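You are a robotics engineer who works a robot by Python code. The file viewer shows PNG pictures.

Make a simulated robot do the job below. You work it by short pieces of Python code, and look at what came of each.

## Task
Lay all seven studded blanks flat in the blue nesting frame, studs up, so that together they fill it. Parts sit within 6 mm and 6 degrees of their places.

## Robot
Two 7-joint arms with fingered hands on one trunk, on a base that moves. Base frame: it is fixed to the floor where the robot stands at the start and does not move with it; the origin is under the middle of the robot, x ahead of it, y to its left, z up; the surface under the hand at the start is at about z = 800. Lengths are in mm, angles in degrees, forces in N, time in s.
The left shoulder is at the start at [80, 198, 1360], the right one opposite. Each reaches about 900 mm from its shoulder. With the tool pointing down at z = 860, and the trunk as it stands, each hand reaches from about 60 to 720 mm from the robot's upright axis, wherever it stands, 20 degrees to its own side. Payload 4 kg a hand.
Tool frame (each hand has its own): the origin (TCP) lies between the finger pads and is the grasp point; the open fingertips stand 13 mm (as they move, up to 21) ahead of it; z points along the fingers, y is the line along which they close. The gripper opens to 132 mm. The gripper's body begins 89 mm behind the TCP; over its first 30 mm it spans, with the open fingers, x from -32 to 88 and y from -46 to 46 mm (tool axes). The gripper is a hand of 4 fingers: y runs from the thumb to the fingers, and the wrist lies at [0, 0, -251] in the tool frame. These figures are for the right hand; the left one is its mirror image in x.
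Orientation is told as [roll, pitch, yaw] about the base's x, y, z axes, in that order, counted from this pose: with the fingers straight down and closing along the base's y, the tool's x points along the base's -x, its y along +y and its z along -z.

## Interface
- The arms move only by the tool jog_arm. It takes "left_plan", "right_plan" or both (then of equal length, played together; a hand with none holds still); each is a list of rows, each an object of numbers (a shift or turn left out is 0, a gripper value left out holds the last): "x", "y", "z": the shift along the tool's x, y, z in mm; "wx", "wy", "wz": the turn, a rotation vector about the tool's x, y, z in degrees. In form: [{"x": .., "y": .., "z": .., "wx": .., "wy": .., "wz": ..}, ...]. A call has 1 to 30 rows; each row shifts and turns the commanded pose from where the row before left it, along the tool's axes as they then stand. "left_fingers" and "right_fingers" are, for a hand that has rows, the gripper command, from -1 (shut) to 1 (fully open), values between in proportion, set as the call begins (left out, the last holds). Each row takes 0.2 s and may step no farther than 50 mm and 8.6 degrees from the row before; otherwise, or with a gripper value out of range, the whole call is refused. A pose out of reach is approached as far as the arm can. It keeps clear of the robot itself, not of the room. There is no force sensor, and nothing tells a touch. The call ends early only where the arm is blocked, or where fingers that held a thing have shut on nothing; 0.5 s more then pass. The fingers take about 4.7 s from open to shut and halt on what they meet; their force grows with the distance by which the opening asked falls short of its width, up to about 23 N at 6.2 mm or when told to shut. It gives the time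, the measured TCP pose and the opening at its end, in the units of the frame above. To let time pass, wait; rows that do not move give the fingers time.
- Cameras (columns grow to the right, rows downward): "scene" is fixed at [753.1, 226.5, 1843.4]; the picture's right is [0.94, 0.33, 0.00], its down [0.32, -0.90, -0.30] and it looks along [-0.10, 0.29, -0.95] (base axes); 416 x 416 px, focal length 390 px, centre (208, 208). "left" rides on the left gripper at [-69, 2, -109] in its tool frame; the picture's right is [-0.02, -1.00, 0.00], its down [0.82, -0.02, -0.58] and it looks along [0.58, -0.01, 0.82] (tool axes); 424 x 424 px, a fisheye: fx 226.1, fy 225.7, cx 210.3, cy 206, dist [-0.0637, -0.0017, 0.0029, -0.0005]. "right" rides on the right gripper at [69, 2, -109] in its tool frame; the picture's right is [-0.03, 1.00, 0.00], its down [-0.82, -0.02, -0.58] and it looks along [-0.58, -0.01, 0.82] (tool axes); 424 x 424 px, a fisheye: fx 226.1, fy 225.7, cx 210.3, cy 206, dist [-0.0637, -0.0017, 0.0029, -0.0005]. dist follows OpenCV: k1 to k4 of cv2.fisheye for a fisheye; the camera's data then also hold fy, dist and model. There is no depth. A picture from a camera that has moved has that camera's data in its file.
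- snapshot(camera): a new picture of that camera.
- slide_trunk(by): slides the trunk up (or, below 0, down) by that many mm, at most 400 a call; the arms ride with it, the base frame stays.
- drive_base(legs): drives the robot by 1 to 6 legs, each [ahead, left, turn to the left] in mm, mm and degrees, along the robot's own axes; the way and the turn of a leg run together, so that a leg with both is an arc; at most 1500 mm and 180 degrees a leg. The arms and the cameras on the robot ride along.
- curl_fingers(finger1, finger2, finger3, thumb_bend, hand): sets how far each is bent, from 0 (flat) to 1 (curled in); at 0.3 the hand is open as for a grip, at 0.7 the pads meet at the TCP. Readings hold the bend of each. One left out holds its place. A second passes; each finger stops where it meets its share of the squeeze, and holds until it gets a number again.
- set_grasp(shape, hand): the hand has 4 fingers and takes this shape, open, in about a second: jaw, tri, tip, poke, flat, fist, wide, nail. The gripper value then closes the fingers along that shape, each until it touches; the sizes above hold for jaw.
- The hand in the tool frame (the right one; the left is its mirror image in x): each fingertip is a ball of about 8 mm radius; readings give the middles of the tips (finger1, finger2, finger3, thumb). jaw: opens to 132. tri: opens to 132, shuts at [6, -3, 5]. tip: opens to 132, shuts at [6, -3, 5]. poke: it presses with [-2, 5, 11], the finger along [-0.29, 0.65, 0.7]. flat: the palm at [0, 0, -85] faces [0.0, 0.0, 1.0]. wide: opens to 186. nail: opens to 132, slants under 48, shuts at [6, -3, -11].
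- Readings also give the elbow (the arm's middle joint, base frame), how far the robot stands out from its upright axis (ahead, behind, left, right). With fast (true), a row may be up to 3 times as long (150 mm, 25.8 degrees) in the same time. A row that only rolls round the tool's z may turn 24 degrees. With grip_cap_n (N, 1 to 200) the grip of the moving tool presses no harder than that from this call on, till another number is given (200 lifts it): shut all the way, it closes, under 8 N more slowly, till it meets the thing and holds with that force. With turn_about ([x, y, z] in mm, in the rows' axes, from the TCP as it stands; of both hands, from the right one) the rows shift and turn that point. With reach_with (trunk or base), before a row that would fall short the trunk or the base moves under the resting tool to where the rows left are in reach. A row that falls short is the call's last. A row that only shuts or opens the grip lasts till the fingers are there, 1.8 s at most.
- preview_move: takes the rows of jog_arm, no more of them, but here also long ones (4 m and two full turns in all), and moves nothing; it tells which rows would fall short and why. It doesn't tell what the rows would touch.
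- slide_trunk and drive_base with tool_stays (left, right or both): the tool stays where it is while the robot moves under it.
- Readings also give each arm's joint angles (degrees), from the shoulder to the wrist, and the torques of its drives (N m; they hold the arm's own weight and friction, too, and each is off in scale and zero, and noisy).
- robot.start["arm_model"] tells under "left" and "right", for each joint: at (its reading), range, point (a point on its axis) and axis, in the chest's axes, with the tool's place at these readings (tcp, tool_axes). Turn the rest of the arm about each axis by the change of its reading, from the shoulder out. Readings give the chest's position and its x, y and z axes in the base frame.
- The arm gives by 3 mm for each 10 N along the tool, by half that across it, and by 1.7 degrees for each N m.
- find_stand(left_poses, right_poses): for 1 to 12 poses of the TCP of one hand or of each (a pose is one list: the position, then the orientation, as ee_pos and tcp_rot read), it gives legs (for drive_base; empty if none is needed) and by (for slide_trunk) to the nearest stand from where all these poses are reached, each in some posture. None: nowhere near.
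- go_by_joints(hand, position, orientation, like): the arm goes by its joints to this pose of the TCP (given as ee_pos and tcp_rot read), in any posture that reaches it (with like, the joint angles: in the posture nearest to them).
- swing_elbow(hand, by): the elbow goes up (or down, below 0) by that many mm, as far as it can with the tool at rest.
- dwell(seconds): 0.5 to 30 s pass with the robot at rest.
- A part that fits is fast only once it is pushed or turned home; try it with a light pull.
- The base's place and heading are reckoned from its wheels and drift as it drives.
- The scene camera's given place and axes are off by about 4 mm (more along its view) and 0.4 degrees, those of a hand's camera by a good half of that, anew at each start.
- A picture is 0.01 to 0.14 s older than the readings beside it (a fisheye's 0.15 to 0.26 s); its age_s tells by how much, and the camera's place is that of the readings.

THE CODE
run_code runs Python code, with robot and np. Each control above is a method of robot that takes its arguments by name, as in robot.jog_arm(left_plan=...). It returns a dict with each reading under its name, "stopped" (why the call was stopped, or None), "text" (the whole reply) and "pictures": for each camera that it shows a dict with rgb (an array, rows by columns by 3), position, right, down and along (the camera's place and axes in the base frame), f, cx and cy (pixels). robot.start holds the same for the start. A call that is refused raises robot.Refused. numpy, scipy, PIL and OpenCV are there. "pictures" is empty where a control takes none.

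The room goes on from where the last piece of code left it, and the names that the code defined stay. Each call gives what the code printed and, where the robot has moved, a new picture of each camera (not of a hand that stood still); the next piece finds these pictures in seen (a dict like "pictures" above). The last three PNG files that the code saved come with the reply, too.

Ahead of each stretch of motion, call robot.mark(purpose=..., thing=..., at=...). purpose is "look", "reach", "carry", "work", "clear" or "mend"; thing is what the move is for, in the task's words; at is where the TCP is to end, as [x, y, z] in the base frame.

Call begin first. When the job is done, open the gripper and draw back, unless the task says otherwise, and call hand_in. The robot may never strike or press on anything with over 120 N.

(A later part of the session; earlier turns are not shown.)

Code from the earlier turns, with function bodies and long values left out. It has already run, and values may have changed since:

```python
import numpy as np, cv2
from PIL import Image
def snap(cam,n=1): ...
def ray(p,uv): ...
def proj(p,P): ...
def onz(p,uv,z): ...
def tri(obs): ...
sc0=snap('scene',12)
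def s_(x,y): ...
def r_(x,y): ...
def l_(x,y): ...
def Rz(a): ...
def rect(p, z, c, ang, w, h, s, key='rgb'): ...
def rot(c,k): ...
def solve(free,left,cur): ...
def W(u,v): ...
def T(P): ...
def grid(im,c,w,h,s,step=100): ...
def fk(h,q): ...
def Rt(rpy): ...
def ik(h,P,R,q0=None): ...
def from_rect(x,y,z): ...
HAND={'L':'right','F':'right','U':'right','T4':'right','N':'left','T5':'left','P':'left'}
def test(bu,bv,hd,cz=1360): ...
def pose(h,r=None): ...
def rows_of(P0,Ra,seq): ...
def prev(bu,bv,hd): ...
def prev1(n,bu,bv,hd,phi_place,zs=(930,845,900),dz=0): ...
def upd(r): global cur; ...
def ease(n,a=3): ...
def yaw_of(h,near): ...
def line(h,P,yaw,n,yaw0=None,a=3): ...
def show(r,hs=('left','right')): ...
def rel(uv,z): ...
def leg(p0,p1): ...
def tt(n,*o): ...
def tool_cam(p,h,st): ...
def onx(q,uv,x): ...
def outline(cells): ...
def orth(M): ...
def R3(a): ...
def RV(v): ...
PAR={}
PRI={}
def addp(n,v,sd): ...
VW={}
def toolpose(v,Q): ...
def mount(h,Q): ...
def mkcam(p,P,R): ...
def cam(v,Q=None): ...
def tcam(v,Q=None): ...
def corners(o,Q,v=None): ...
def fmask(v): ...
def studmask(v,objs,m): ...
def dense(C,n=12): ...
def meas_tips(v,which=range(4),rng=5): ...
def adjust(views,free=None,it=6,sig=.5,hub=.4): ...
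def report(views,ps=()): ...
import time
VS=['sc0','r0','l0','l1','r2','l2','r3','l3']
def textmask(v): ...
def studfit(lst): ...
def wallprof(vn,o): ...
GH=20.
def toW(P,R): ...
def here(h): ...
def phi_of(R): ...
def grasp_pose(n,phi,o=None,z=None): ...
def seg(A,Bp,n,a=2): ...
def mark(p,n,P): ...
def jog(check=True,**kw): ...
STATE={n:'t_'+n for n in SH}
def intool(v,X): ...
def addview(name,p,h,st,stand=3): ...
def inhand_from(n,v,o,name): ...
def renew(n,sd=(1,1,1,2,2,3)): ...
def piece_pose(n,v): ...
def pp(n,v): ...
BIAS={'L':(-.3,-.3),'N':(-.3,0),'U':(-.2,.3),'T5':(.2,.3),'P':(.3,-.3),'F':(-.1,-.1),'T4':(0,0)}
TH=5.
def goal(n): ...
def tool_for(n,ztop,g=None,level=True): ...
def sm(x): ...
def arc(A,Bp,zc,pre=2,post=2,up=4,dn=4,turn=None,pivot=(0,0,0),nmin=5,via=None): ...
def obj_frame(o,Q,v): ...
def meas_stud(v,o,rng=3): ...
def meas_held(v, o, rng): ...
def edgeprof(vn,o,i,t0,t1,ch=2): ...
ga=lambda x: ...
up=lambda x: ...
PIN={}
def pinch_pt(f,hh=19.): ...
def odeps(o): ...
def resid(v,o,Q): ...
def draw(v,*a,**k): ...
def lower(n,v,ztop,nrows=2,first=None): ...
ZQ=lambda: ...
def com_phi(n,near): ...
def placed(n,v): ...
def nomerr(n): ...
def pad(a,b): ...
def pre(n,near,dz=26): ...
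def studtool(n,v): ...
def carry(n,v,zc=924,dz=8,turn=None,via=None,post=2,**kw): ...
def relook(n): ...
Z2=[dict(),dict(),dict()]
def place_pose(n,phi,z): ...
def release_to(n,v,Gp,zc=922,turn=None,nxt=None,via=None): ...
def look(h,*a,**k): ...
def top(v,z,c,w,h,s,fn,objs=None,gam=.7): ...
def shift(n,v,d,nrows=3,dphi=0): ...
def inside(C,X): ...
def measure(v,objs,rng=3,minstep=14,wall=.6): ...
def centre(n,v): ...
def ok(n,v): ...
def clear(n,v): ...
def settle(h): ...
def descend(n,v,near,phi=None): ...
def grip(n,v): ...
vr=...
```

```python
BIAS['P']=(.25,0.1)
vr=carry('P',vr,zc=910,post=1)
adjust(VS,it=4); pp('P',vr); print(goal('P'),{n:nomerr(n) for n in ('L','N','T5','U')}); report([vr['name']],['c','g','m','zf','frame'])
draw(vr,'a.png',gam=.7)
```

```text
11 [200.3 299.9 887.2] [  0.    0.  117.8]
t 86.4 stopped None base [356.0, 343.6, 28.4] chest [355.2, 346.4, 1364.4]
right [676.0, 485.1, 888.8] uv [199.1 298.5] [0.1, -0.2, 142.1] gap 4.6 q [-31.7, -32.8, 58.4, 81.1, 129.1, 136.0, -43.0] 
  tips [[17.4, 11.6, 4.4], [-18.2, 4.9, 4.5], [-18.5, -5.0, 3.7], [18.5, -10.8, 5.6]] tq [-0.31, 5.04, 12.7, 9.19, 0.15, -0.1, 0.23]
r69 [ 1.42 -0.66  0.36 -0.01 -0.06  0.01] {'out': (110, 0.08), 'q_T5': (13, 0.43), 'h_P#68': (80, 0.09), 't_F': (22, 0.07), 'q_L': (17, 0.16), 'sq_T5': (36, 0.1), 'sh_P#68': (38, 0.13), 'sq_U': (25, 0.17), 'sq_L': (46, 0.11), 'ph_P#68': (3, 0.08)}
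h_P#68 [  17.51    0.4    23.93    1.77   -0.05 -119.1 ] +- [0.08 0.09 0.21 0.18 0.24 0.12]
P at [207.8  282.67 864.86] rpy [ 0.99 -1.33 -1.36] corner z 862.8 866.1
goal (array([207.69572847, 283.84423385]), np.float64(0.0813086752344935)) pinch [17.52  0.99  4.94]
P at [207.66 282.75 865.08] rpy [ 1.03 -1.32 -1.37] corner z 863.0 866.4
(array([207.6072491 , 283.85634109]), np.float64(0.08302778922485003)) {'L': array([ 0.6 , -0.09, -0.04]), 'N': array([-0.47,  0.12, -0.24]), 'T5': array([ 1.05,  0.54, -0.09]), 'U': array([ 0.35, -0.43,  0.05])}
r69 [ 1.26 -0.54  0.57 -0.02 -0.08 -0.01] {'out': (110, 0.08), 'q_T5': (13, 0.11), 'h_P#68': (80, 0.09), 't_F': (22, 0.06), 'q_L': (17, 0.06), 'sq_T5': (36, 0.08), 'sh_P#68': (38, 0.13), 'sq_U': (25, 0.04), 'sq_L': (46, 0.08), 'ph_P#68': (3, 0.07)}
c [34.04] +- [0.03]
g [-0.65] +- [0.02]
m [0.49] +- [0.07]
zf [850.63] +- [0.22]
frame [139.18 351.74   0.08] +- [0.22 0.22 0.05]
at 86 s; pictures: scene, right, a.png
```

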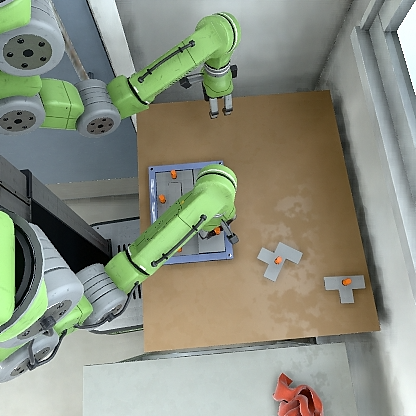

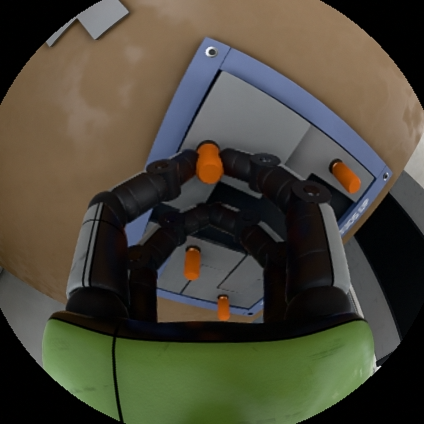

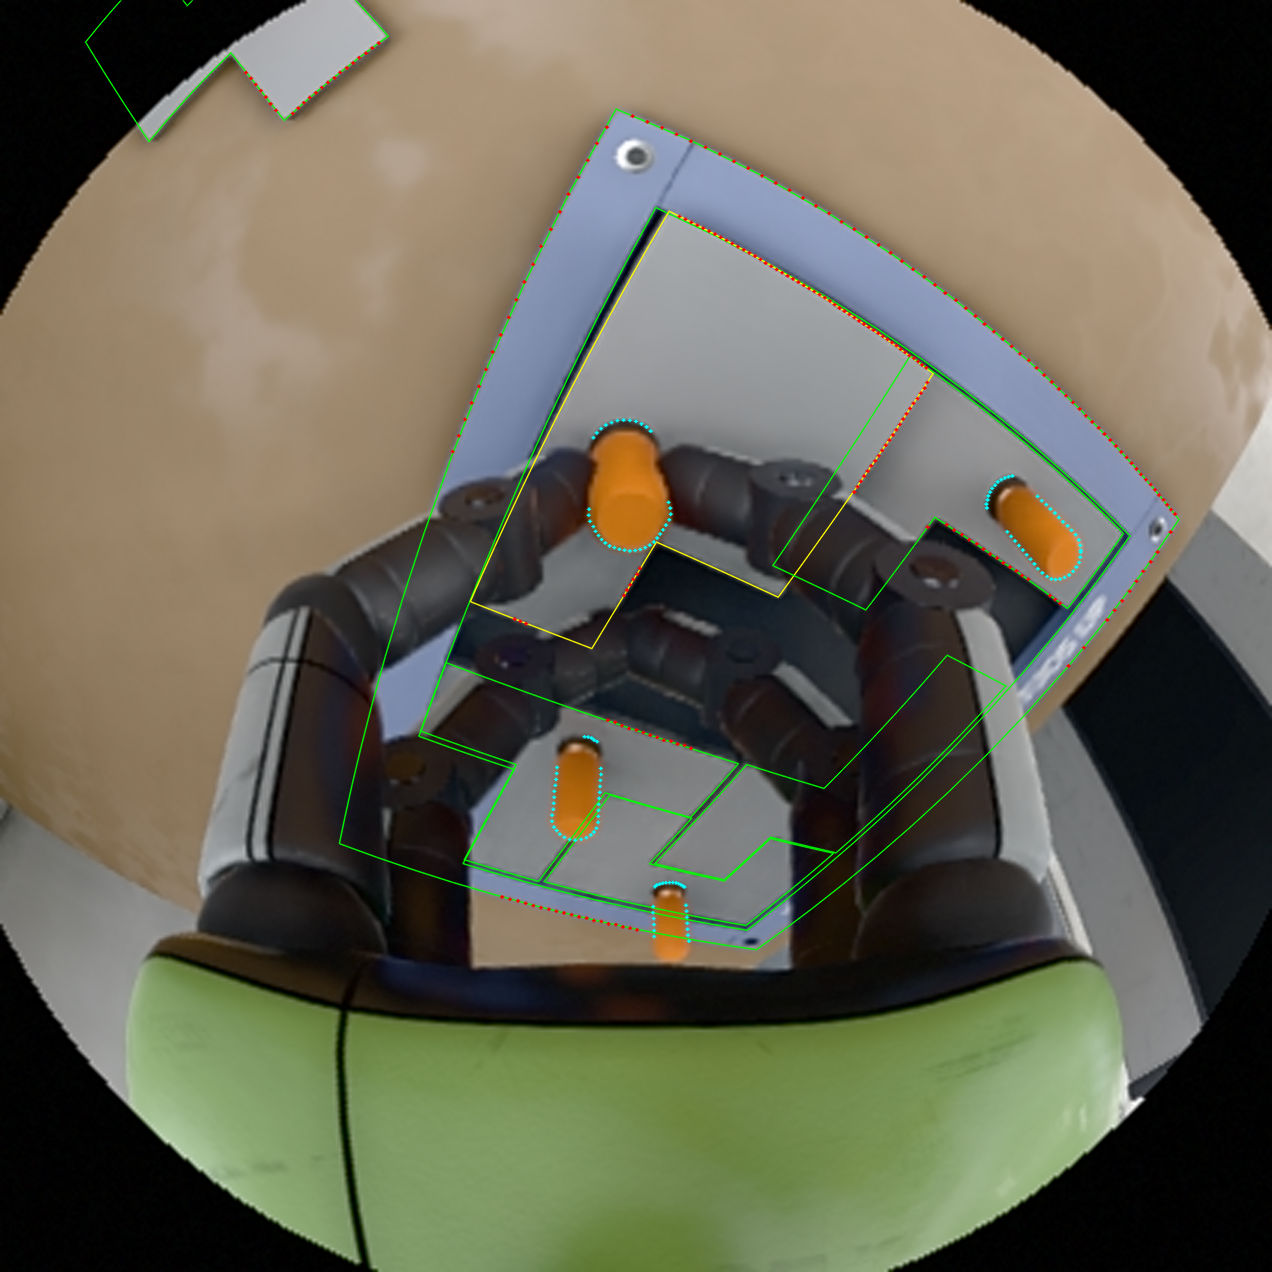

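```python
BIAS['P']=(.1,0.6)
vr=lower('P',vr,PAR['zf'][0]+TH+1.0,nrows=3); clear('P',vr)
```

```text
t 87.6 stopped None base [356.0, 343.6, 28.4] chest [355.2, 346.4, 1364.4]
right [674.3, 486.5, 880.9] uv [198.1 300.5] [1.8, -0.2, 143.5] gap 4.6 q [-32.0, -31.2, 57.9, 78.6, 129.0, 136.4, -44.2] 
  tips [[17.4, 11.6, 4.4], [-18.2, 4.9, 4.5], [-18.5, -5.0, 3.7], [18.5, -10.8, 5.6]] tq [-0.38, 5.52, 12.53, 9.13, 0.17, 0.02, 0.14]
r71 [ 1.78 -0.15 -0.2  -0.02 -0.06 -0.09] {'out': (106, 0.08), 'q_T5': (16, 0.12), 'h_P#70': (80, 0.08), 't_F': (22, 0.05), 'q_L': (19, 0.09), 'sq_T5': (38, 0.07), 'sh_P#70': (39, 0.09), 'sq_U': (20, 0.05), 'sq_L': (48, 0.09), 'ph_P#70': (3, 0.07)}
h_P#70 [  17.71    0.4    23.68    1.86    0.09 -119.01] +- [0.08 0.08 0.21 0.17 0.24 0.12]
P at [207.23 284.88 857.22] rpy [ 0.06 -0.07  0.01] corner z 857.1 857.3
goal (array([207.4565247, 284.3561232]), np.float64(0.08302778922485003)) tool err [-0.24  0.62  0.45] [-0.   -0.19 -0.14]
clearance {'rim': 1.2, 'L': 0.52}
at 88 s; pictures: scene, right
```

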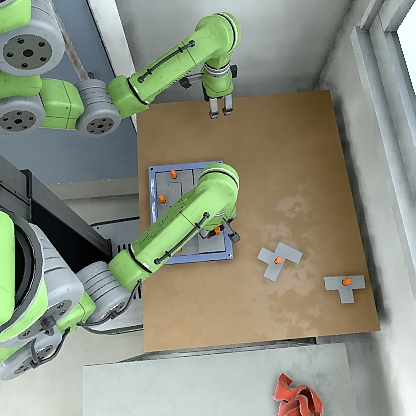

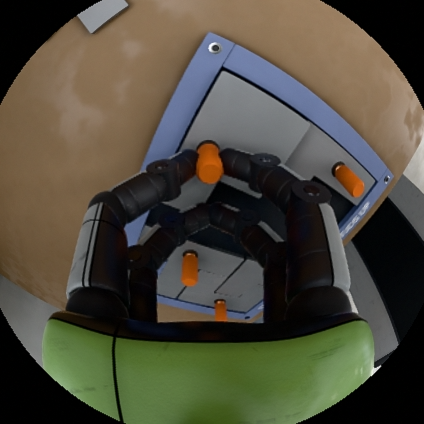

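```python
vr=shift('P',vr,[.65,-1.5,ZQ()+.1-piece_pose('P',vr)[0][2]],nrows=3,dphi=.07); clear('P',vr)
draw(vr,'a.png',box=(125,25,405,255),sc=4,gam=.7,dots=False)
```

```text
t 88.9 stopped None base [356.0, 343.6, 28.4] chest [355.0, 346.5, 1364.5]
right [676.1, 485.7, 873.5] uv [199.4 299. ] [1.8, -0.1, 143.5] gap 4.8 q [-31.7, -30.4, 56.1, 78.6, 130.3, 134.5, -43.1] 
  tips [[17.4, 11.6, 4.4], [-18.2, 4.9, 4.5], [-18.5, -5.0, 3.7], [18.5, -10.8, 5.6]] tq [-0.26, 4.26, 11.1, 8.47, 0.1, -0.07, 0.24]
r73 [ 0.68  0.52 -0.15  0.04 -0.09 -0.07] {'out': (92, 0.09), 'q_T5': (22, 0.09), 'h_P#72': (80, 0.06), 't_F': (21, 0.06), 'q_L': (9, 0.18), 'sq_T5': (46, 0.04), 'sh_P#72': (39, 0.11), 'sq_U': (13, 0.08), 'sq_L': (49, 0.09), 'ph_P#72': (3, 0.02)}
h_P#72 [  17.63    0.43   23.71    1.88    0.24 -119.08] +- [0.08 0.08 0.21 0.17 0.24 0.12]
P at [208.06 283.83 848.63] rpy [-0.07 -0.23 -0.06] corner z 848.4 848.8
goal (array([207.4565247, 284.3561232]), np.float64(0.08302778922485003)) nominal [207.3565247 283.7561232] tool err [ 0.24  0.41 -0.39] [-0.06  0.04 -0.08]
clearance {'rim': 0.29, 'L': 1.3}
at 89 s; pictures: scene, right, a.png
```

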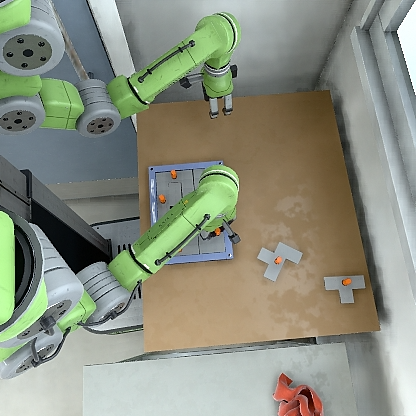

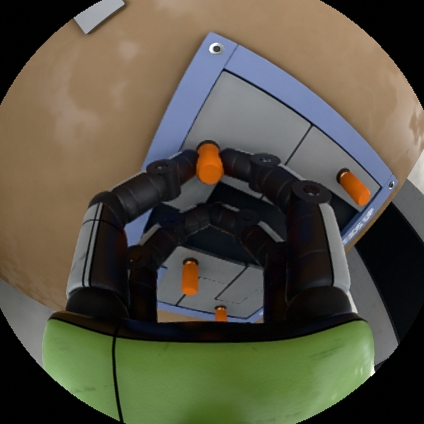

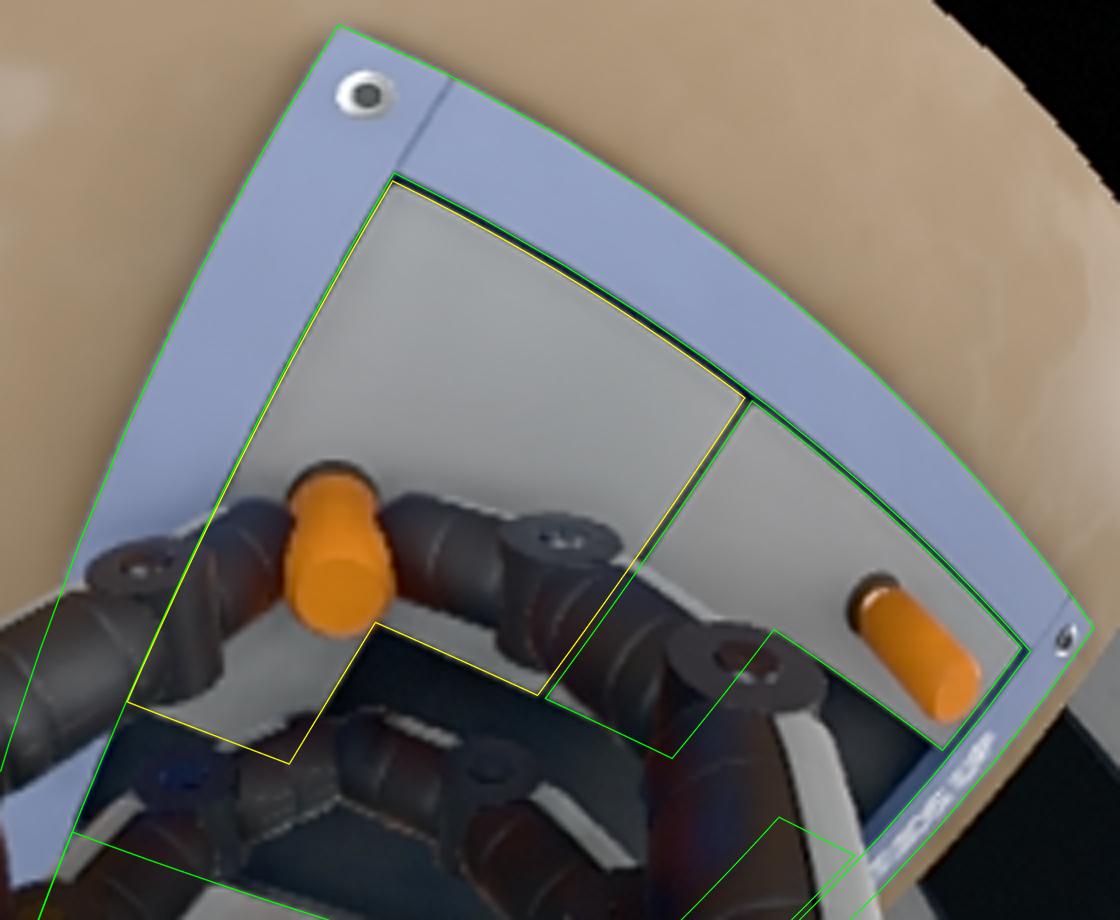

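```python
release_to('P',vr,pre('F',147),nxt='F',zc=912)
vr=look('right'); print(studtool('F',vr))
if np.abs(studtool('F',vr)-[18,0,31]).max()<4:
    vr=descend('F',vr,147)
    if not ok('F',vr): vr=centre('F',vr)
    if ok('F',vr): vr=grip('F',vr)
draw(vr,'a.png',sc=2)
```

```text
t 93.1 stopped None base [356.0, 343.6, 28.4] chest [355.5, 346.5, 1364.4]
right [839.6, 460.2, 898.4] uv [337.8 208.3] [0.3, 0.0, 172.1] gap 32.8 q [-9.5, -15.3, 61.8, 56.8, 132.9, 129.9, -91.0] 
  tips [[17.8, 23.7, 5.1], [-17.2, 22.6, 4.5], [-17.8, -22.2, 4.5], [19.5, -24.3, 5.7]] tq [-0.01, 9.06, 12.36, 9.73, 0.21, -0.18, 0.17]
r74 [ 2.03 -1.1  -1.37  0.11  0.11 -0.02] {'in': (10, 0.18), 'q_T5': (9, 0.14), 'q_P': (10, 0.06), 't_F': (92, 0.12), 'q_L': (9, 0.05), 'sq_P': (38, 0.12), 'st_F': (43, 0.08)}
[17.91  0.73 32.83]
t 94.4 stopped None base [356.0, 343.6, 28.4] chest [355.6, 346.5, 1364.4]
right [840.2, 459.1, 865.6] uv [337.9 207. ] [-0.3, 0.2, 172.1] gap 32.8 q [-9.3, -14.6, 56.6, 57.9, 137.1, 123.6, -87.2] 
  tips [[17.8, 23.7, 5.1], [-17.2, 22.6, 4.5], [-17.8, -22.2, 4.5], [19.5, -24.3, 5.7]] tq [-0.11, 8.28, 12.79, 9.01, 0.14, 0.0, 0.16]
r75 [ 1.31  0.28  0.02 -0.02  0.02  0.02] {'in': (6, 0.14), 'q_P': (4, 0.07), 't_F': (91, 0.14), 'sq_P': (18, 0.08), 'st_F': (53, 0.1)}
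stud in tool [18.55 -0.06  3.45]
t 98.6 stopped None base [356.0, 343.6, 28.4] chest [356.0, 346.6, 1365.0]
right [840.2, 459.3, 865.6] uv [338.  207.2] [-0.3, 0.1, 172.1] gap 6.0 q [-9.4, -14.6, 56.7, 57.9, 137.1, 123.6, -87.2] 
  tips [[17.9, 11.5, 3.8], [-18.2, 4.8, 4.5], [-18.1, -4.8, 4.4], [19.0, -11.7, 3.3]] tq [-0.9, 9.28, 13.9, 9.42, 0.12, -0.05, 0.11]
r76 [ 0.77  0.24 -0.61 -0.01 -0.03 -0.02] {'in': (4, 0.09), 'h_F': (93, 0.12), 'sq_P': (18, 0.06), 'sh_F': (39, 0.1)}
h_F [ 19.45   1.28  22.79  -0.3   -0.25 180.18] +- [0.08 0.05 0.16 0.16 0.29 0.1 ]
F at [354.85 195.94 842.67] rpy [ -0.03   0.13 -32.14] corner z 842.5 842.8
pinch [19.53  1.18  3.79]
at 99 s; pictures: scene, right, a.png
```

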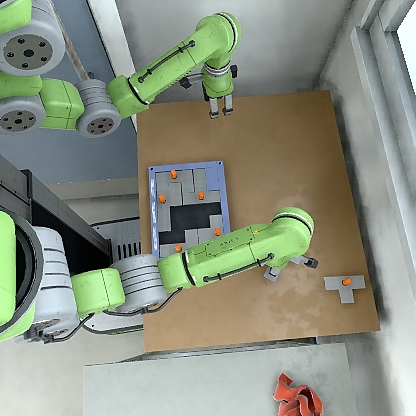

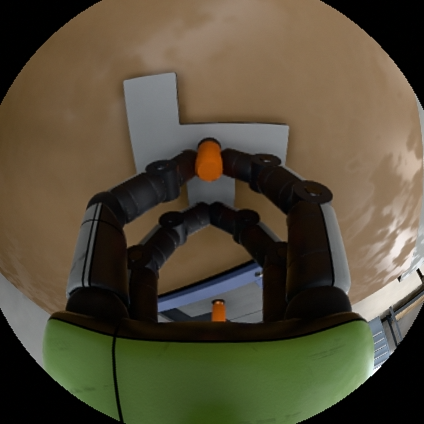

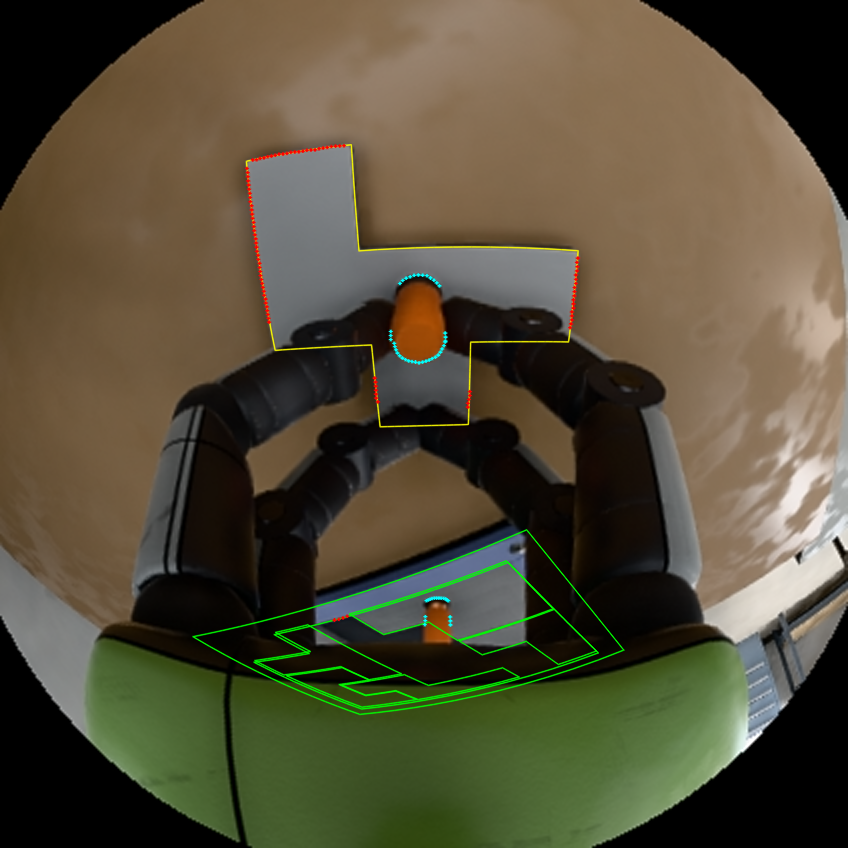

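```python
BIAS['F']=(0,0)
vr=carry('F',vr,zc=924,turn=-148)
adjust(VS,it=4); pp('F',vr); print(goal('F'),{n:nomerr(n) for n in ('L','N','T5','U','P')}); report([vr['name']],['c','g','m','zf','frame'])
draw(vr,'a.png',gam=.7)
```

```text
24 [124.6 316.3 886.4] [ 0.   0.  -0.1]
t 104.7 stopped None base [356.0, 343.6, 28.4] chest [354.7, 345.3, 1365.5]
right [602.1, 470.9, 889.0] uv [125.9 316.1] [-0.2, -0.1, 24.6] gap 6.0 q [-44.2, -21.4, 23.2, 113.2, 114.5, 154.0, 72.7] 
  tips [[17.9, 11.5, 3.8], [-18.2, 4.8, 4.5], [-18.1, -4.8, 4.4], [19.0, -11.7, 3.3]] tq [-0.1, 4.66, 8.77, 9.26, 0.22, -0.04, 0.26]
r78 [-1.36  1.33 -0.53  0.01  0.    0.  ] {'out': (149, 0.1), 'q_P': (6, 0.32), 'h_F#77': (79, 0.14), 'sq_N': (48, 0.05), 'sq_P': (17, 0.16), 'sh_F#77': (37, 0.11), 'sq_U': (44, 0.25), 'sq_L': (48, 0.07), 'ph_F#77': (3, 0.25)}
h_F#77 [ 19.32   1.35  23.03  -2.    -0.63 179.99] +- [0.08 0.06 0.2  0.18 0.34 0.11]
F at [104.63 317.52 864.82] rpy [  -1.72    0.7  -179.72] corner z 862.7 866.5
goal (array([105.18353922, 317.64949772]), np.float64(180.08302778922484)) pinch [19.53  0.68  4.04]
F at [104.55 317.52 864.89] rpy [  -1.73    0.72 -179.72] corner z 862.7 866.6
(array([105.08827617, 317.65645953]), np.float64(180.07087201751355)) {'L': array([ 0.6 , -0.14, -0.04]), 'N': array([-0.45,  0.08, -0.24]), 'T5': array([ 1.01,  0.5 , -0.18]), 'U': array([ 0.01, -0.27,  0.06]), 'P': array([ 0.57,  0.06, -0.66])}
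r78 [-1.42  1.33 -0.47  0.02 -0.01  0.02] {'out': (149, 0.09), 'q_P': (6, 0.22), 'h_F#77': (79, 0.14), 'sq_N': (48, 0.04), 'sq_P': (17, 0.13), 'sh_F#77': (37, 0.11), 'sq_U': (44, 0.1), 'sq_L': (48, 0.06), 'ph_F#77': (3, 0.24)}
c [34.04] +- [0.03]
g [-0.65] +- [0.02]
m [0.46] +- [0.06]
zf [850.76] +- [0.2]
frame [139.08 351.74   0.07] +- [0.2  0.2  0.05]
at 105 s; pictures: scene, right, a.png
```

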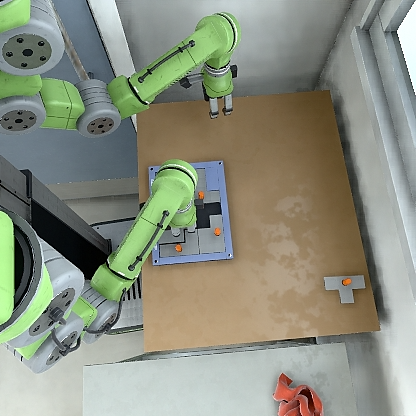

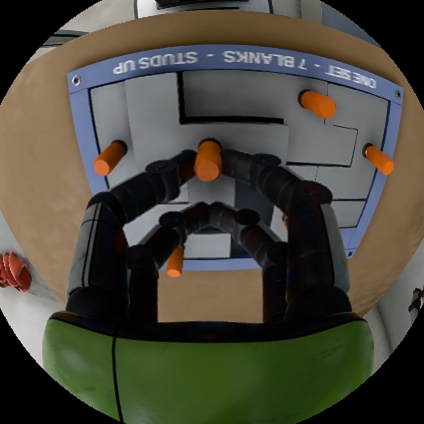

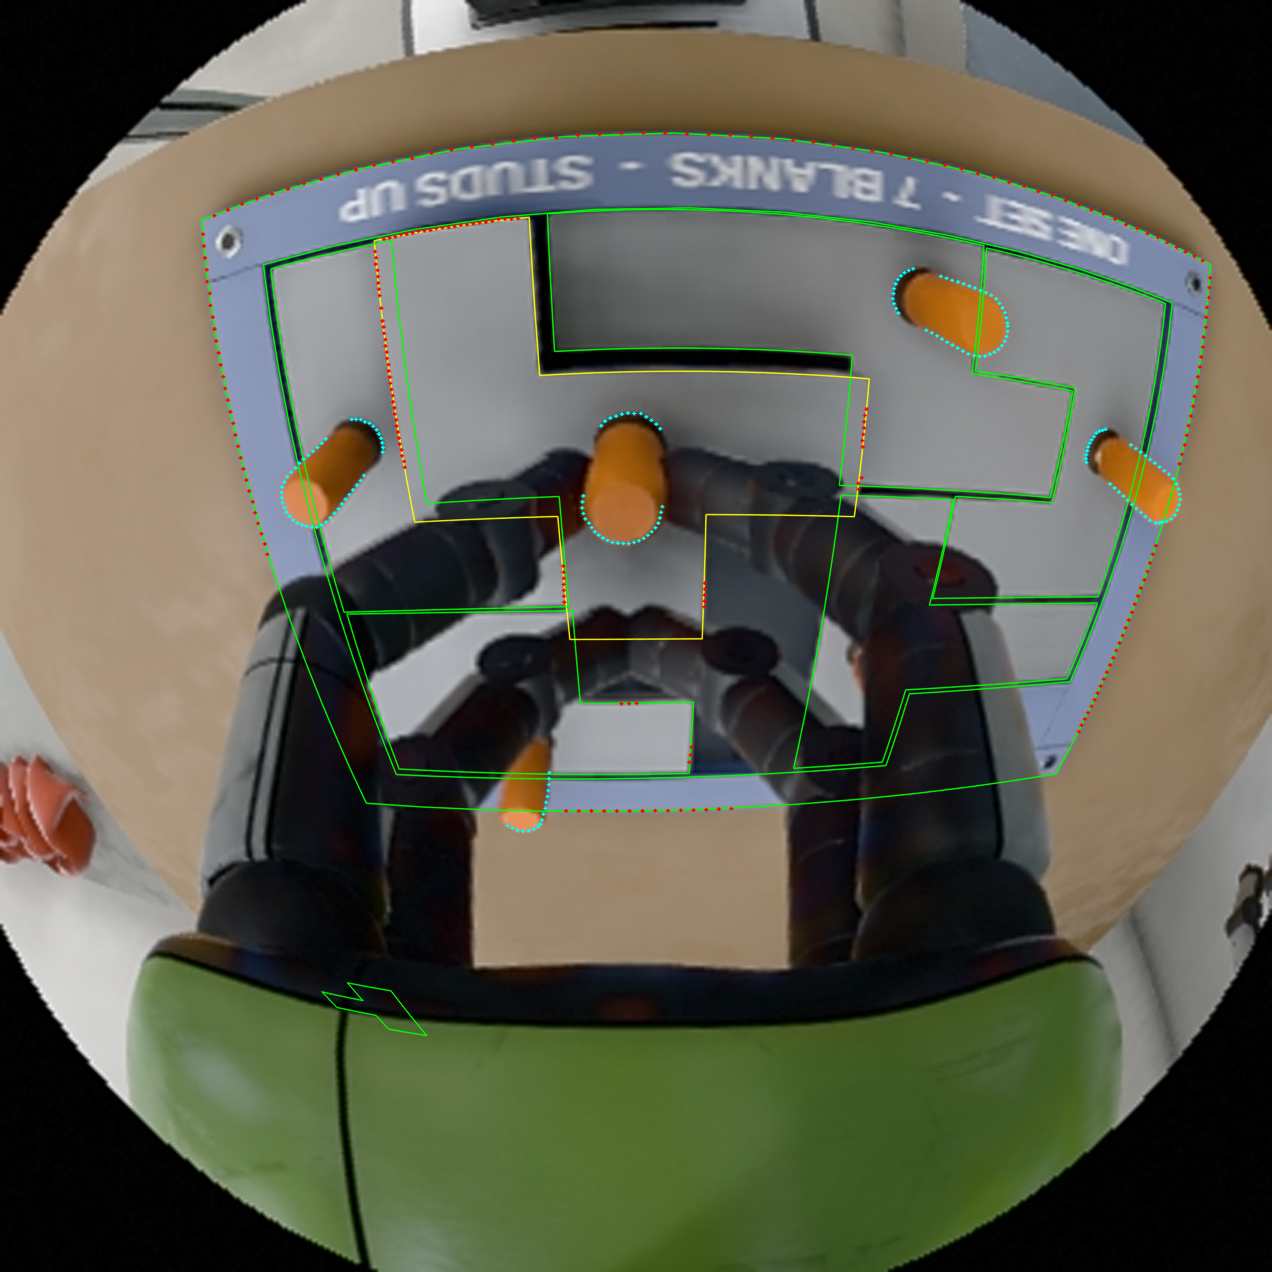

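```python
BIAS['F']=(.35,0)
vr=lower('F',vr,PAR['zf'][0]+TH+.8,nrows=3); clear('F',vr)
```

```text
t 106.0 stopped None base [356.0, 343.6, 28.4] chest [354.7, 345.3, 1365.5]
right [601.7, 469.2, 879.8] uv [124.9 314.7] [-2.0, 0.6, 24.4] gap 6.0 q [-44.6, -20.2, 23.0, 110.7, 113.4, 154.6, 72.7] 
  tips [[17.9, 11.5, 3.8], [-18.2, 4.8, 4.5], [-18.1, -4.8, 4.4], [19.0, -11.7, 3.3]] tq [-0.47, 4.62, 8.85, 8.91, 0.31, 0.07, 0.13]
r80 [-0.78  1.17 -0.64  0.   -0.   -0.11] {'out': (140, 0.09), 'q_P': (13, 0.13), 'h_F#79': (82, 0.13), 'sq_N': (52, 0.05), 'sq_P': (22, 0.13), 'sh_F#79': (38, 0.13), 'sq_U': (47, 0.08), 'sq_L': (44, 0.06), 'ph_F#79': (3, 0.19)}
h_F#79 [ 19.41   1.38  22.96  -2.17  -0.51 179.99] +- [0.08 0.06 0.18 0.18 0.33 0.11]
F at [105.22 316.61 856.04] rpy [ -0.22  -0.14 179.91] corner z 855.8 856.3
goal (array([105.4382759 , 317.65689247]), np.float64(180.07087201751355)) tool err [-0.15 -1.15 -0.58] [ 0.03  0.01 -0.17]
clearance {'rim': 1.09, 'T5': 3.62, 'N': 2.09, 'P': 1.97, 'L': 0.3}
at 106 s; pictures: scene, right
```

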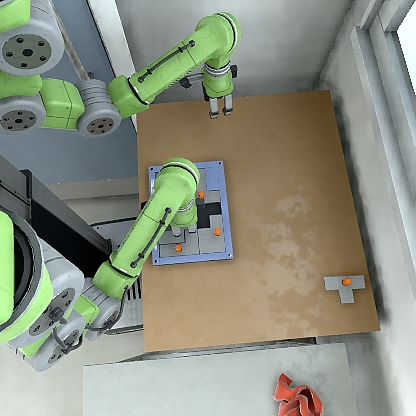

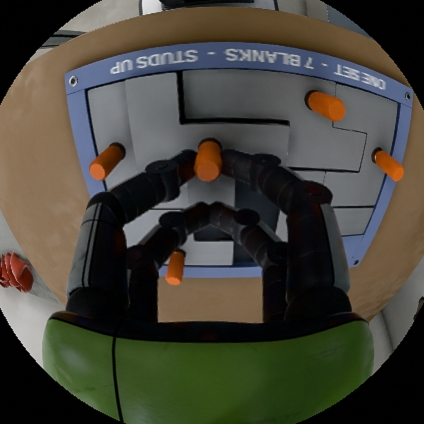

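```python
def shift2(n,v,ds,dphi=0):
    h=HAND[n]; A=toolpose(v,PAR); c=piece_pose(n,v)[0]
    seq=[(c+R3(dphi)@(A[0]-c)+d,R3(dphi)@A[1]) for d in ds]; G=seq[-1]
    jog(**{h+'_plan':rows_of(*A,seq)+Z2})
    o=renew(n,(1,1,1,3,3,3)); v=look(h,free=[o],rngs=(4,2,2)); pp(n,v); P,R=toolpose(v,PAR)
    print('nominal',goal(n)[0]-BIAS[n],'tool err',(P-G[0]).round(2),(phi_of(R)-phi_of(G[1])).round(2)); clear(n,v); return v
dz=ZQ()+.1-piece_pose('F',vr)[0][2]
vr=shift2('F',vr,[[0,.85,-.3],[0,.85,-2],[-.15,.8,-4.6],[-.3,.7,dz]],dphi=.1)
draw(vr,'a.png',box=(65,25,345,275),sc=4,gam=.7,dots=False)
```

```text
t 107.5 stopped None base [356.0, 343.6, 28.4] chest [354.6, 345.2, 1365.5]
right [601.1, 471.9, 873.7] uv [125.4 317.4] [-1.9, 0.7, 24.5] gap 6.3 q [-44.8, -18.9, 20.4, 110.9, 115.9, 151.8, 75.3] 
  tips [[17.9, 11.5, 3.8], [-18.2, 4.8, 4.5], [-18.1, -4.8, 4.4], [18.6, -10.2, 4.1]] tq [-0.27, 5.02, 9.29, 9.17, 0.24, -0.09, 0.2]
r82 [-1.06  0.23 -1.48 -0.08  0.03 -0.11] {'out': (137, 0.1), 'q_P': (21, 0.18), 'h_F#81': (87, 0.14), 'sq_N': (53, 0.08), 'sq_P': (20, 0.16), 'sh_F#81': (38, 0.14), 'sq_U': (48, 0.11), 'sq_L': (46, 0.07), 'ph_F#81': (3, 0.2)}
h_F#81 [ 19.19   1.37  22.98  -1.84  -0.6  180.  ] +- [0.08 0.06 0.18 0.18 0.32 0.11]
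F at [104.89 318.61 848.37] rpy [  0.09  -0.11 179.97] corner z 848.2 848.5
nominal [105.0882759  317.65689247] tool err [-0.23  1.28 -0.77] [ 0.02  0.06 -0.06]
clearance {'rim': 0.81, 'T5': 2.58, 'N': 0.24, 'P': 2.74, 'L': 2.17}
at 108 s; pictures: scene, right, a.png
```

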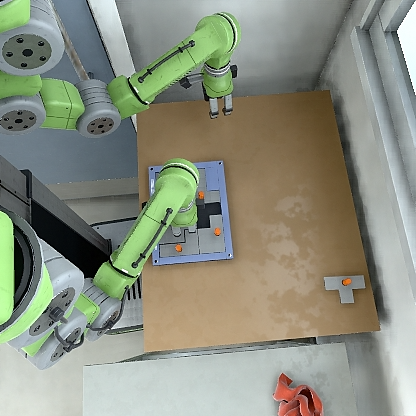

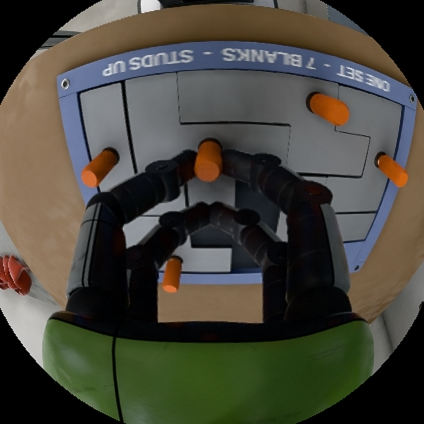

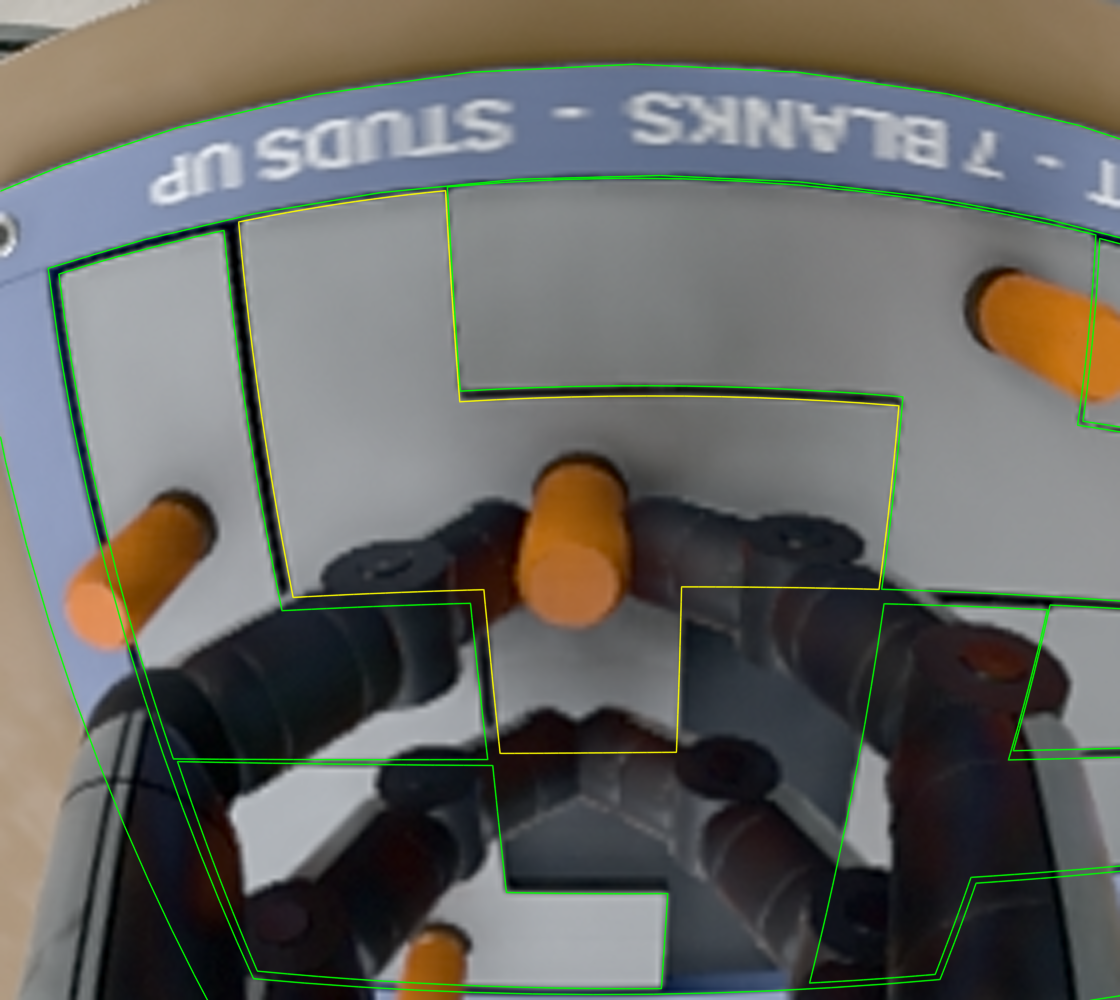

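```python
vr=shift2('F',vr,[[-.1,-1.7,.4]])
```

```text
t 108.5 stopped None base [356.0, 343.6, 28.4] chest [354.7, 345.5, 1365.5]
right [601.9, 470.4, 872.8] uv [125.5 315.7] [-1.9, 0.7, 24.4] gap 6.3 q [-44.6, -19.3, 20.5, 111.2, 115.9, 151.8, 75.1] 
  tips [[18.7, 13.1, 4.0], [-18.2, 4.8, 4.5], [-18.1, -4.8, 4.4], [18.6, -10.2, 4.1]] tq [-0.15, 4.22, 8.89, 9.13, 0.24, -0.12, 0.23]
r84 [-1.3   0.95 -1.18 -0.04 -0.01 -0.03] {'out': (135, 0.08), 'q_P': (19, 0.22), 'h_F#83': (91, 0.11), 'sq_N': (53, 0.08), 'sq_P': (24, 0.13), 'sh_F#83': (38, 0.1), 'sq_U': (48, 0.09), 'sq_L': (43, 0.06), 'ph_F#83': (3, 0.11)}
h_F#83 [ 19.16   1.71  22.66  -2.06  -0.26 179.99] +- [0.08 0.05 0.16 0.16 0.31 0.1 ]
F at [104.88 317.37 848.52] rpy [ -0.17  -0.41 179.94] corner z 848.1 848.8
nominal [105.0882759  317.65689247] tool err [ 0.04  0.08 -0.54] [ 0.04 -0.04 -0.02]
clearance {'rim': 0.75, 'T5': 3.29, 'N': 1.48, 'P': 2.35, 'L': 1.07}
at 109 s; pictures: scene
```

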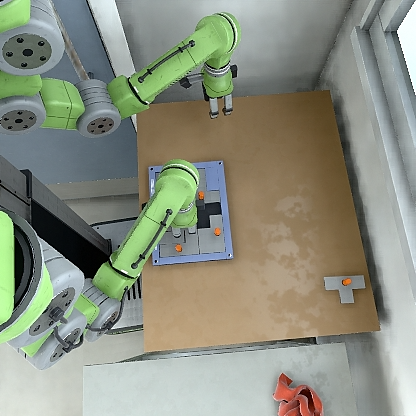

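```python
A=toolpose(vr,PAR)
for phi in (-47,-57,-67):
    G=grasp_pose('T4',phi)
    for ex in (0,5,10):
        seq=[(A[0]+[0,0,50],A[1]),(G[0]+[0,0,26],G[1]),(G[0]+[ex,0,0],G[1]),(G[0]+[0,0,55],G[1]),place_pose('T4',phi+2.4,924),place_pose('T4',phi+2.4,872)]
        print(phi,ex,G[0].round(),robot.preview_move(right_plan=rows_of(*A,seq))['text'].split('right fingertips')[0][:170])
```

```text
-47 0 [529. 116. 868.] every row is in reach

-47 5 [529. 116. 868.] every row is in reach

-47 10 [529. 116. 868.] every row is in reach

-57 0 [527. 114. 868.] every row is in reach

-57 5 [527. 114. 868.] every row is in reach

-57 10 [527. 114. 868.] every row is in reach

-67 0 [524. 113. 868.] every row is in reach

-67 5 [524. 113. 868.] every row is in reach

-67 10 [524. 113. 868.] every row is in reach
at 109 s; pictures: scene
```

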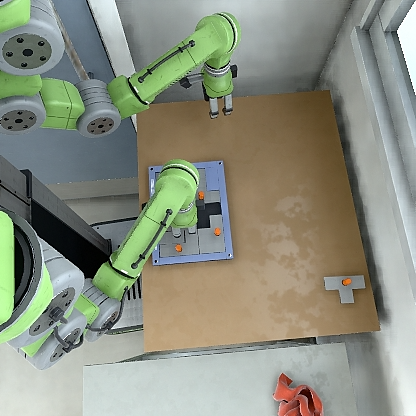

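```python
A_=[];b_=[]
for n,uv in (('l3',r_(597,850)),('l2',r_(551,930)),('l20',(192,290)),('sc0',r_(1040,25))):
    q=cam(VW[n]); d=ray(q,uv)[0]; nn=np.array([-d[1],d[0]])/np.hypot(*d[:2]); A_.append(nn); b_.append(nn@q['position'][:2])
x=np.linalg.lstsq(np.array(A_),np.array(b_),rcond=None)[0]; print('room corner',x,np.array(A_)@x-b_)
q=cam(VW['sc0']); print('table far corners',onz(q,[s_(1041,1001),s_(838,41)],837).round())
for uv in (r_(1053,100),r_(1068,80),r_(1240,880),r_(1150,520)):
    print([onz(q,uv,z)[0].round() for z in (1000,1100,1200,1300)])
Image.fromarray(sc0['rgb'][0:416,296:416]).resize((360,1248),Image.BICUBIC).save('a.png')
draw(VW['r0'],'b.png',objs=[],box=(270,200,424,370),sc=6,dots=False)
```

```text
room corner [605.13304649 831.62283497] [ 1.76211583  0.27404122 -1.98917136 -0.04854548]
table far corners [[584.   8. 837.]
 [583. 695. 837.]]
[array([ 604.,  755., 1000.]), array([ 553.,  670., 1100.]), array([ 501.,  585., 1200.]), array([ 450.,  499., 1300.])]
[array([ 622.,  776., 1000.]), array([ 568.,  688., 1100.]), array([ 515.,  600., 1200.]), array([ 461.,  512., 1300.])]
[array([ 603.,   80., 1000.]), array([ 552.,   75., 1100.]), array([ 500.,   70., 1200.]), array([ 449.,   64., 1300.])]
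[array([ 600.,  355., 1000.]), array([ 550.,  317., 1100.]), array([ 499.,  279., 1200.]), array([ 448.,  242., 1300.])]
at 109 s; pictures: a.png, b.png
```

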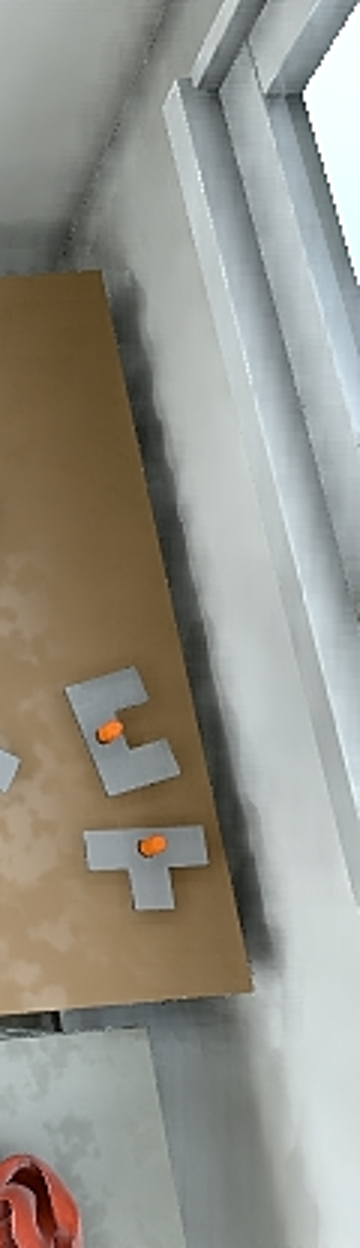

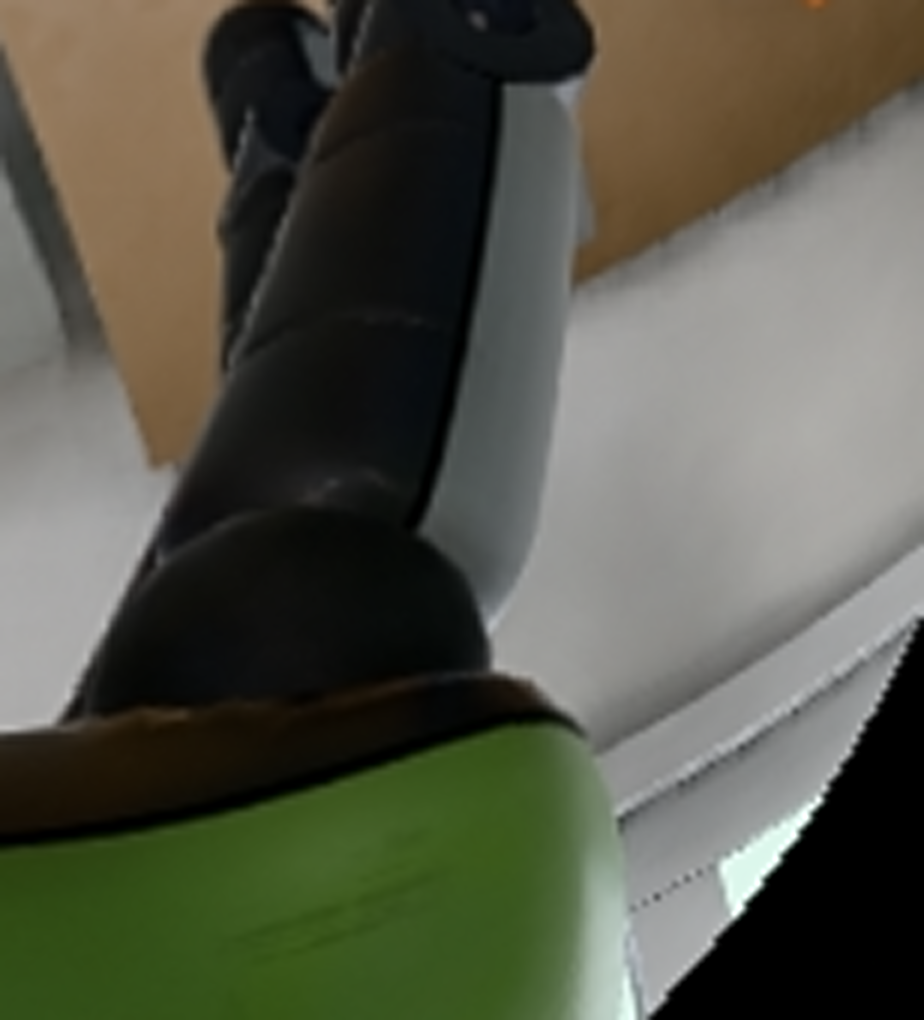

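```python
def uz(lst):
    A_=[];b_=[]
    for n,uv in lst:
        q=cam(VW[n]); d=ray(q,uv)[0][[0,2]]; nn=np.array([-d[1],d[0]])/np.hypot(*d); A_.append(nn); b_.append(nn@q['position'][[0,2]])
    x=np.linalg.lstsq(np.array(A_),np.array(b_),rcond=None)[0]; return x.round(1),(np.array(A_)@x-b_).round(1)
print('sill lower',uz([('sc0',r_(1053,105)),('sc0',r_(1240,880)),('r0',(369.5,324.9)),('r0',(423,289.6))]))
print('sill upper',uz([('sc0',r_(1068,82)),('sc0',r_(1240,740)),('r0',(373.7,335.4)),('r0',(423,301.5))]))
ims=[cv2.resize(VW[n]['p']['rgb'],None,fx=1.5,fy=1.5) for n in ('r21','r64')]
Image.fromarray(np.hstack(ims)).save('a.png')
```

```text
sill lower (array([ 547.8, 1107.6]), array([-0.1,  0.1, -0.3,  0.3]))
sill upper (array([ 547.4, 1142.8]), array([ 2.2, -2.3, -1.6,  1.6]))
at 109 s; pictures: a.png
```

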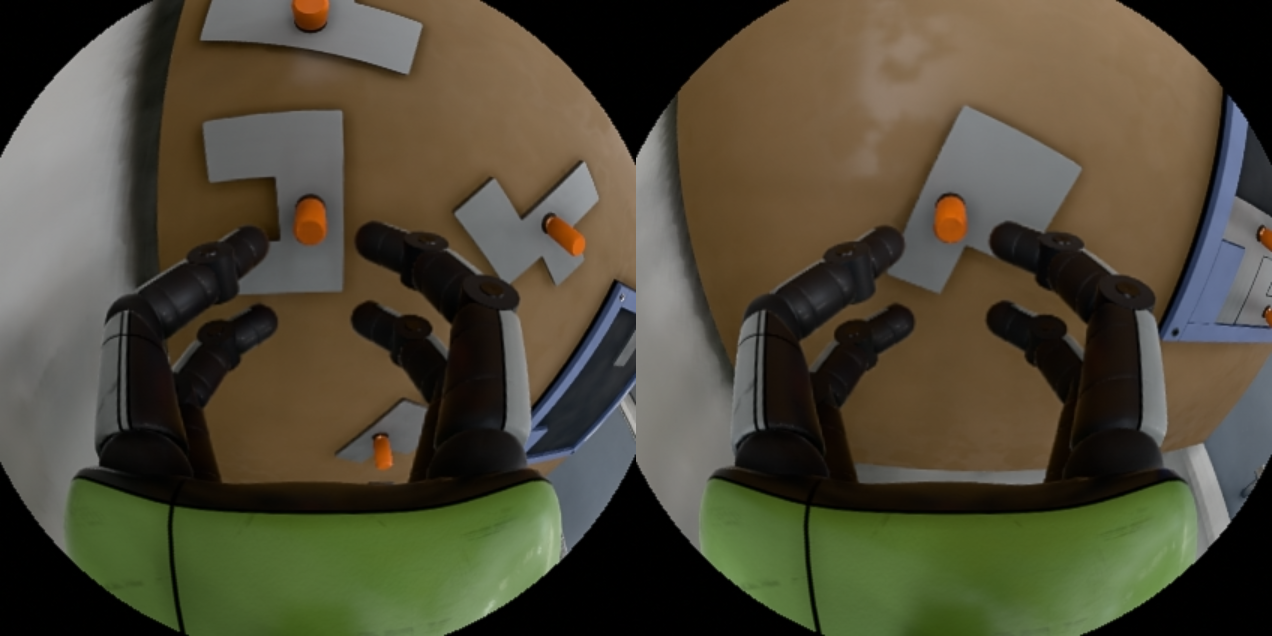

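```python
def lean_pose(xy,z,phi,al):
    R=Rt([0,0,phi])@RV([0,-al,0]); return np.array([xy[0],xy[1],z])-R@[18,0,5],R
G4=lean_pose(PAR['t_T4'],PAR['zp'][0]+GH,-50,15.5)
print('tcp',G4[0],'wrist',G4[0]+G4[1]@[0,0,-251])
A=toolpose(vr,PAR)
P4=lean_pose(goal('T4')[0],ZQ()+GH,-47.6,15.5)
seq=[(A[0]+[0,0,50],A[1]),(G4[0]+[0,0,26],G4[1]),G4,(G4[0]+[0,0,55],G4[1]),(P4[0]+[0,0,50],P4[1]),P4]
t=robot.preview_move(right_plan=rows_of(*A,seq))['text']; print(t)
path=arc(A,(G4[0]+[0,0,26],G4[1]),922,pre=2,post=0,up=3,dn=4); print('max wrist u',max((P+R@[0,0,-251])[0] for P,R in path),len(path))
if 'every row' in t:
    release_to('F',vr,(G4[0]+[0,0,26],G4[1]),nxt='T4')
    vr=look('right'); P,R=toolpose(vr,PAR); print(P-G4[0],'wrist',P+R@[0,0,-251])
    draw(vr,'a.png',sc=2)
```

```text
tcp [527.40847566 117.0318099  872.42315455] wrist [ 484.2923189   168.41564462 1114.29439831]
every row is in reach
right fingertips at the last pose, as now bent (base frame): [[636.0, 534.0, 871.0], [665.0, 513.0, 879.0], [661.0, 504.0, 879.0], [626.0, 513.0, 870.0]]
max wrist u 484.29231890095883 15
t 114.4 stopped None base [356.0, 343.6, 28.4] chest [357.7, 346.3, 1365.7]
right [1049.7, 453.6, 897.8] uv [526.4 115.4] [0.2, -15.5, -25.6] gap 32.1 q [-1.5, 36.2, 3.6, 60.2, 131.6, 110.6, 108.5] 
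  tips [[18.4, 24.0, 5.1], [-17.6, 24.1, 4.6], [-17.9, -24.4, 4.7], [18.7, -23.9, 4.7]] tq [-0.2, 16.3, 12.81, 8.9, -0.13, -0.17, 0.16]
r85 [-0.06  1.68 -1.13  0.    0.   -0.01] {'t_T4': (41, 0.06), 'st_T4': (43, 0.11)}
[-0.80554457 -0.99332917 24.54174143] wrist [ 482.78195086  166.86798823 1138.8265979 ]
at 114 s; pictures: scene, right, a.png
```

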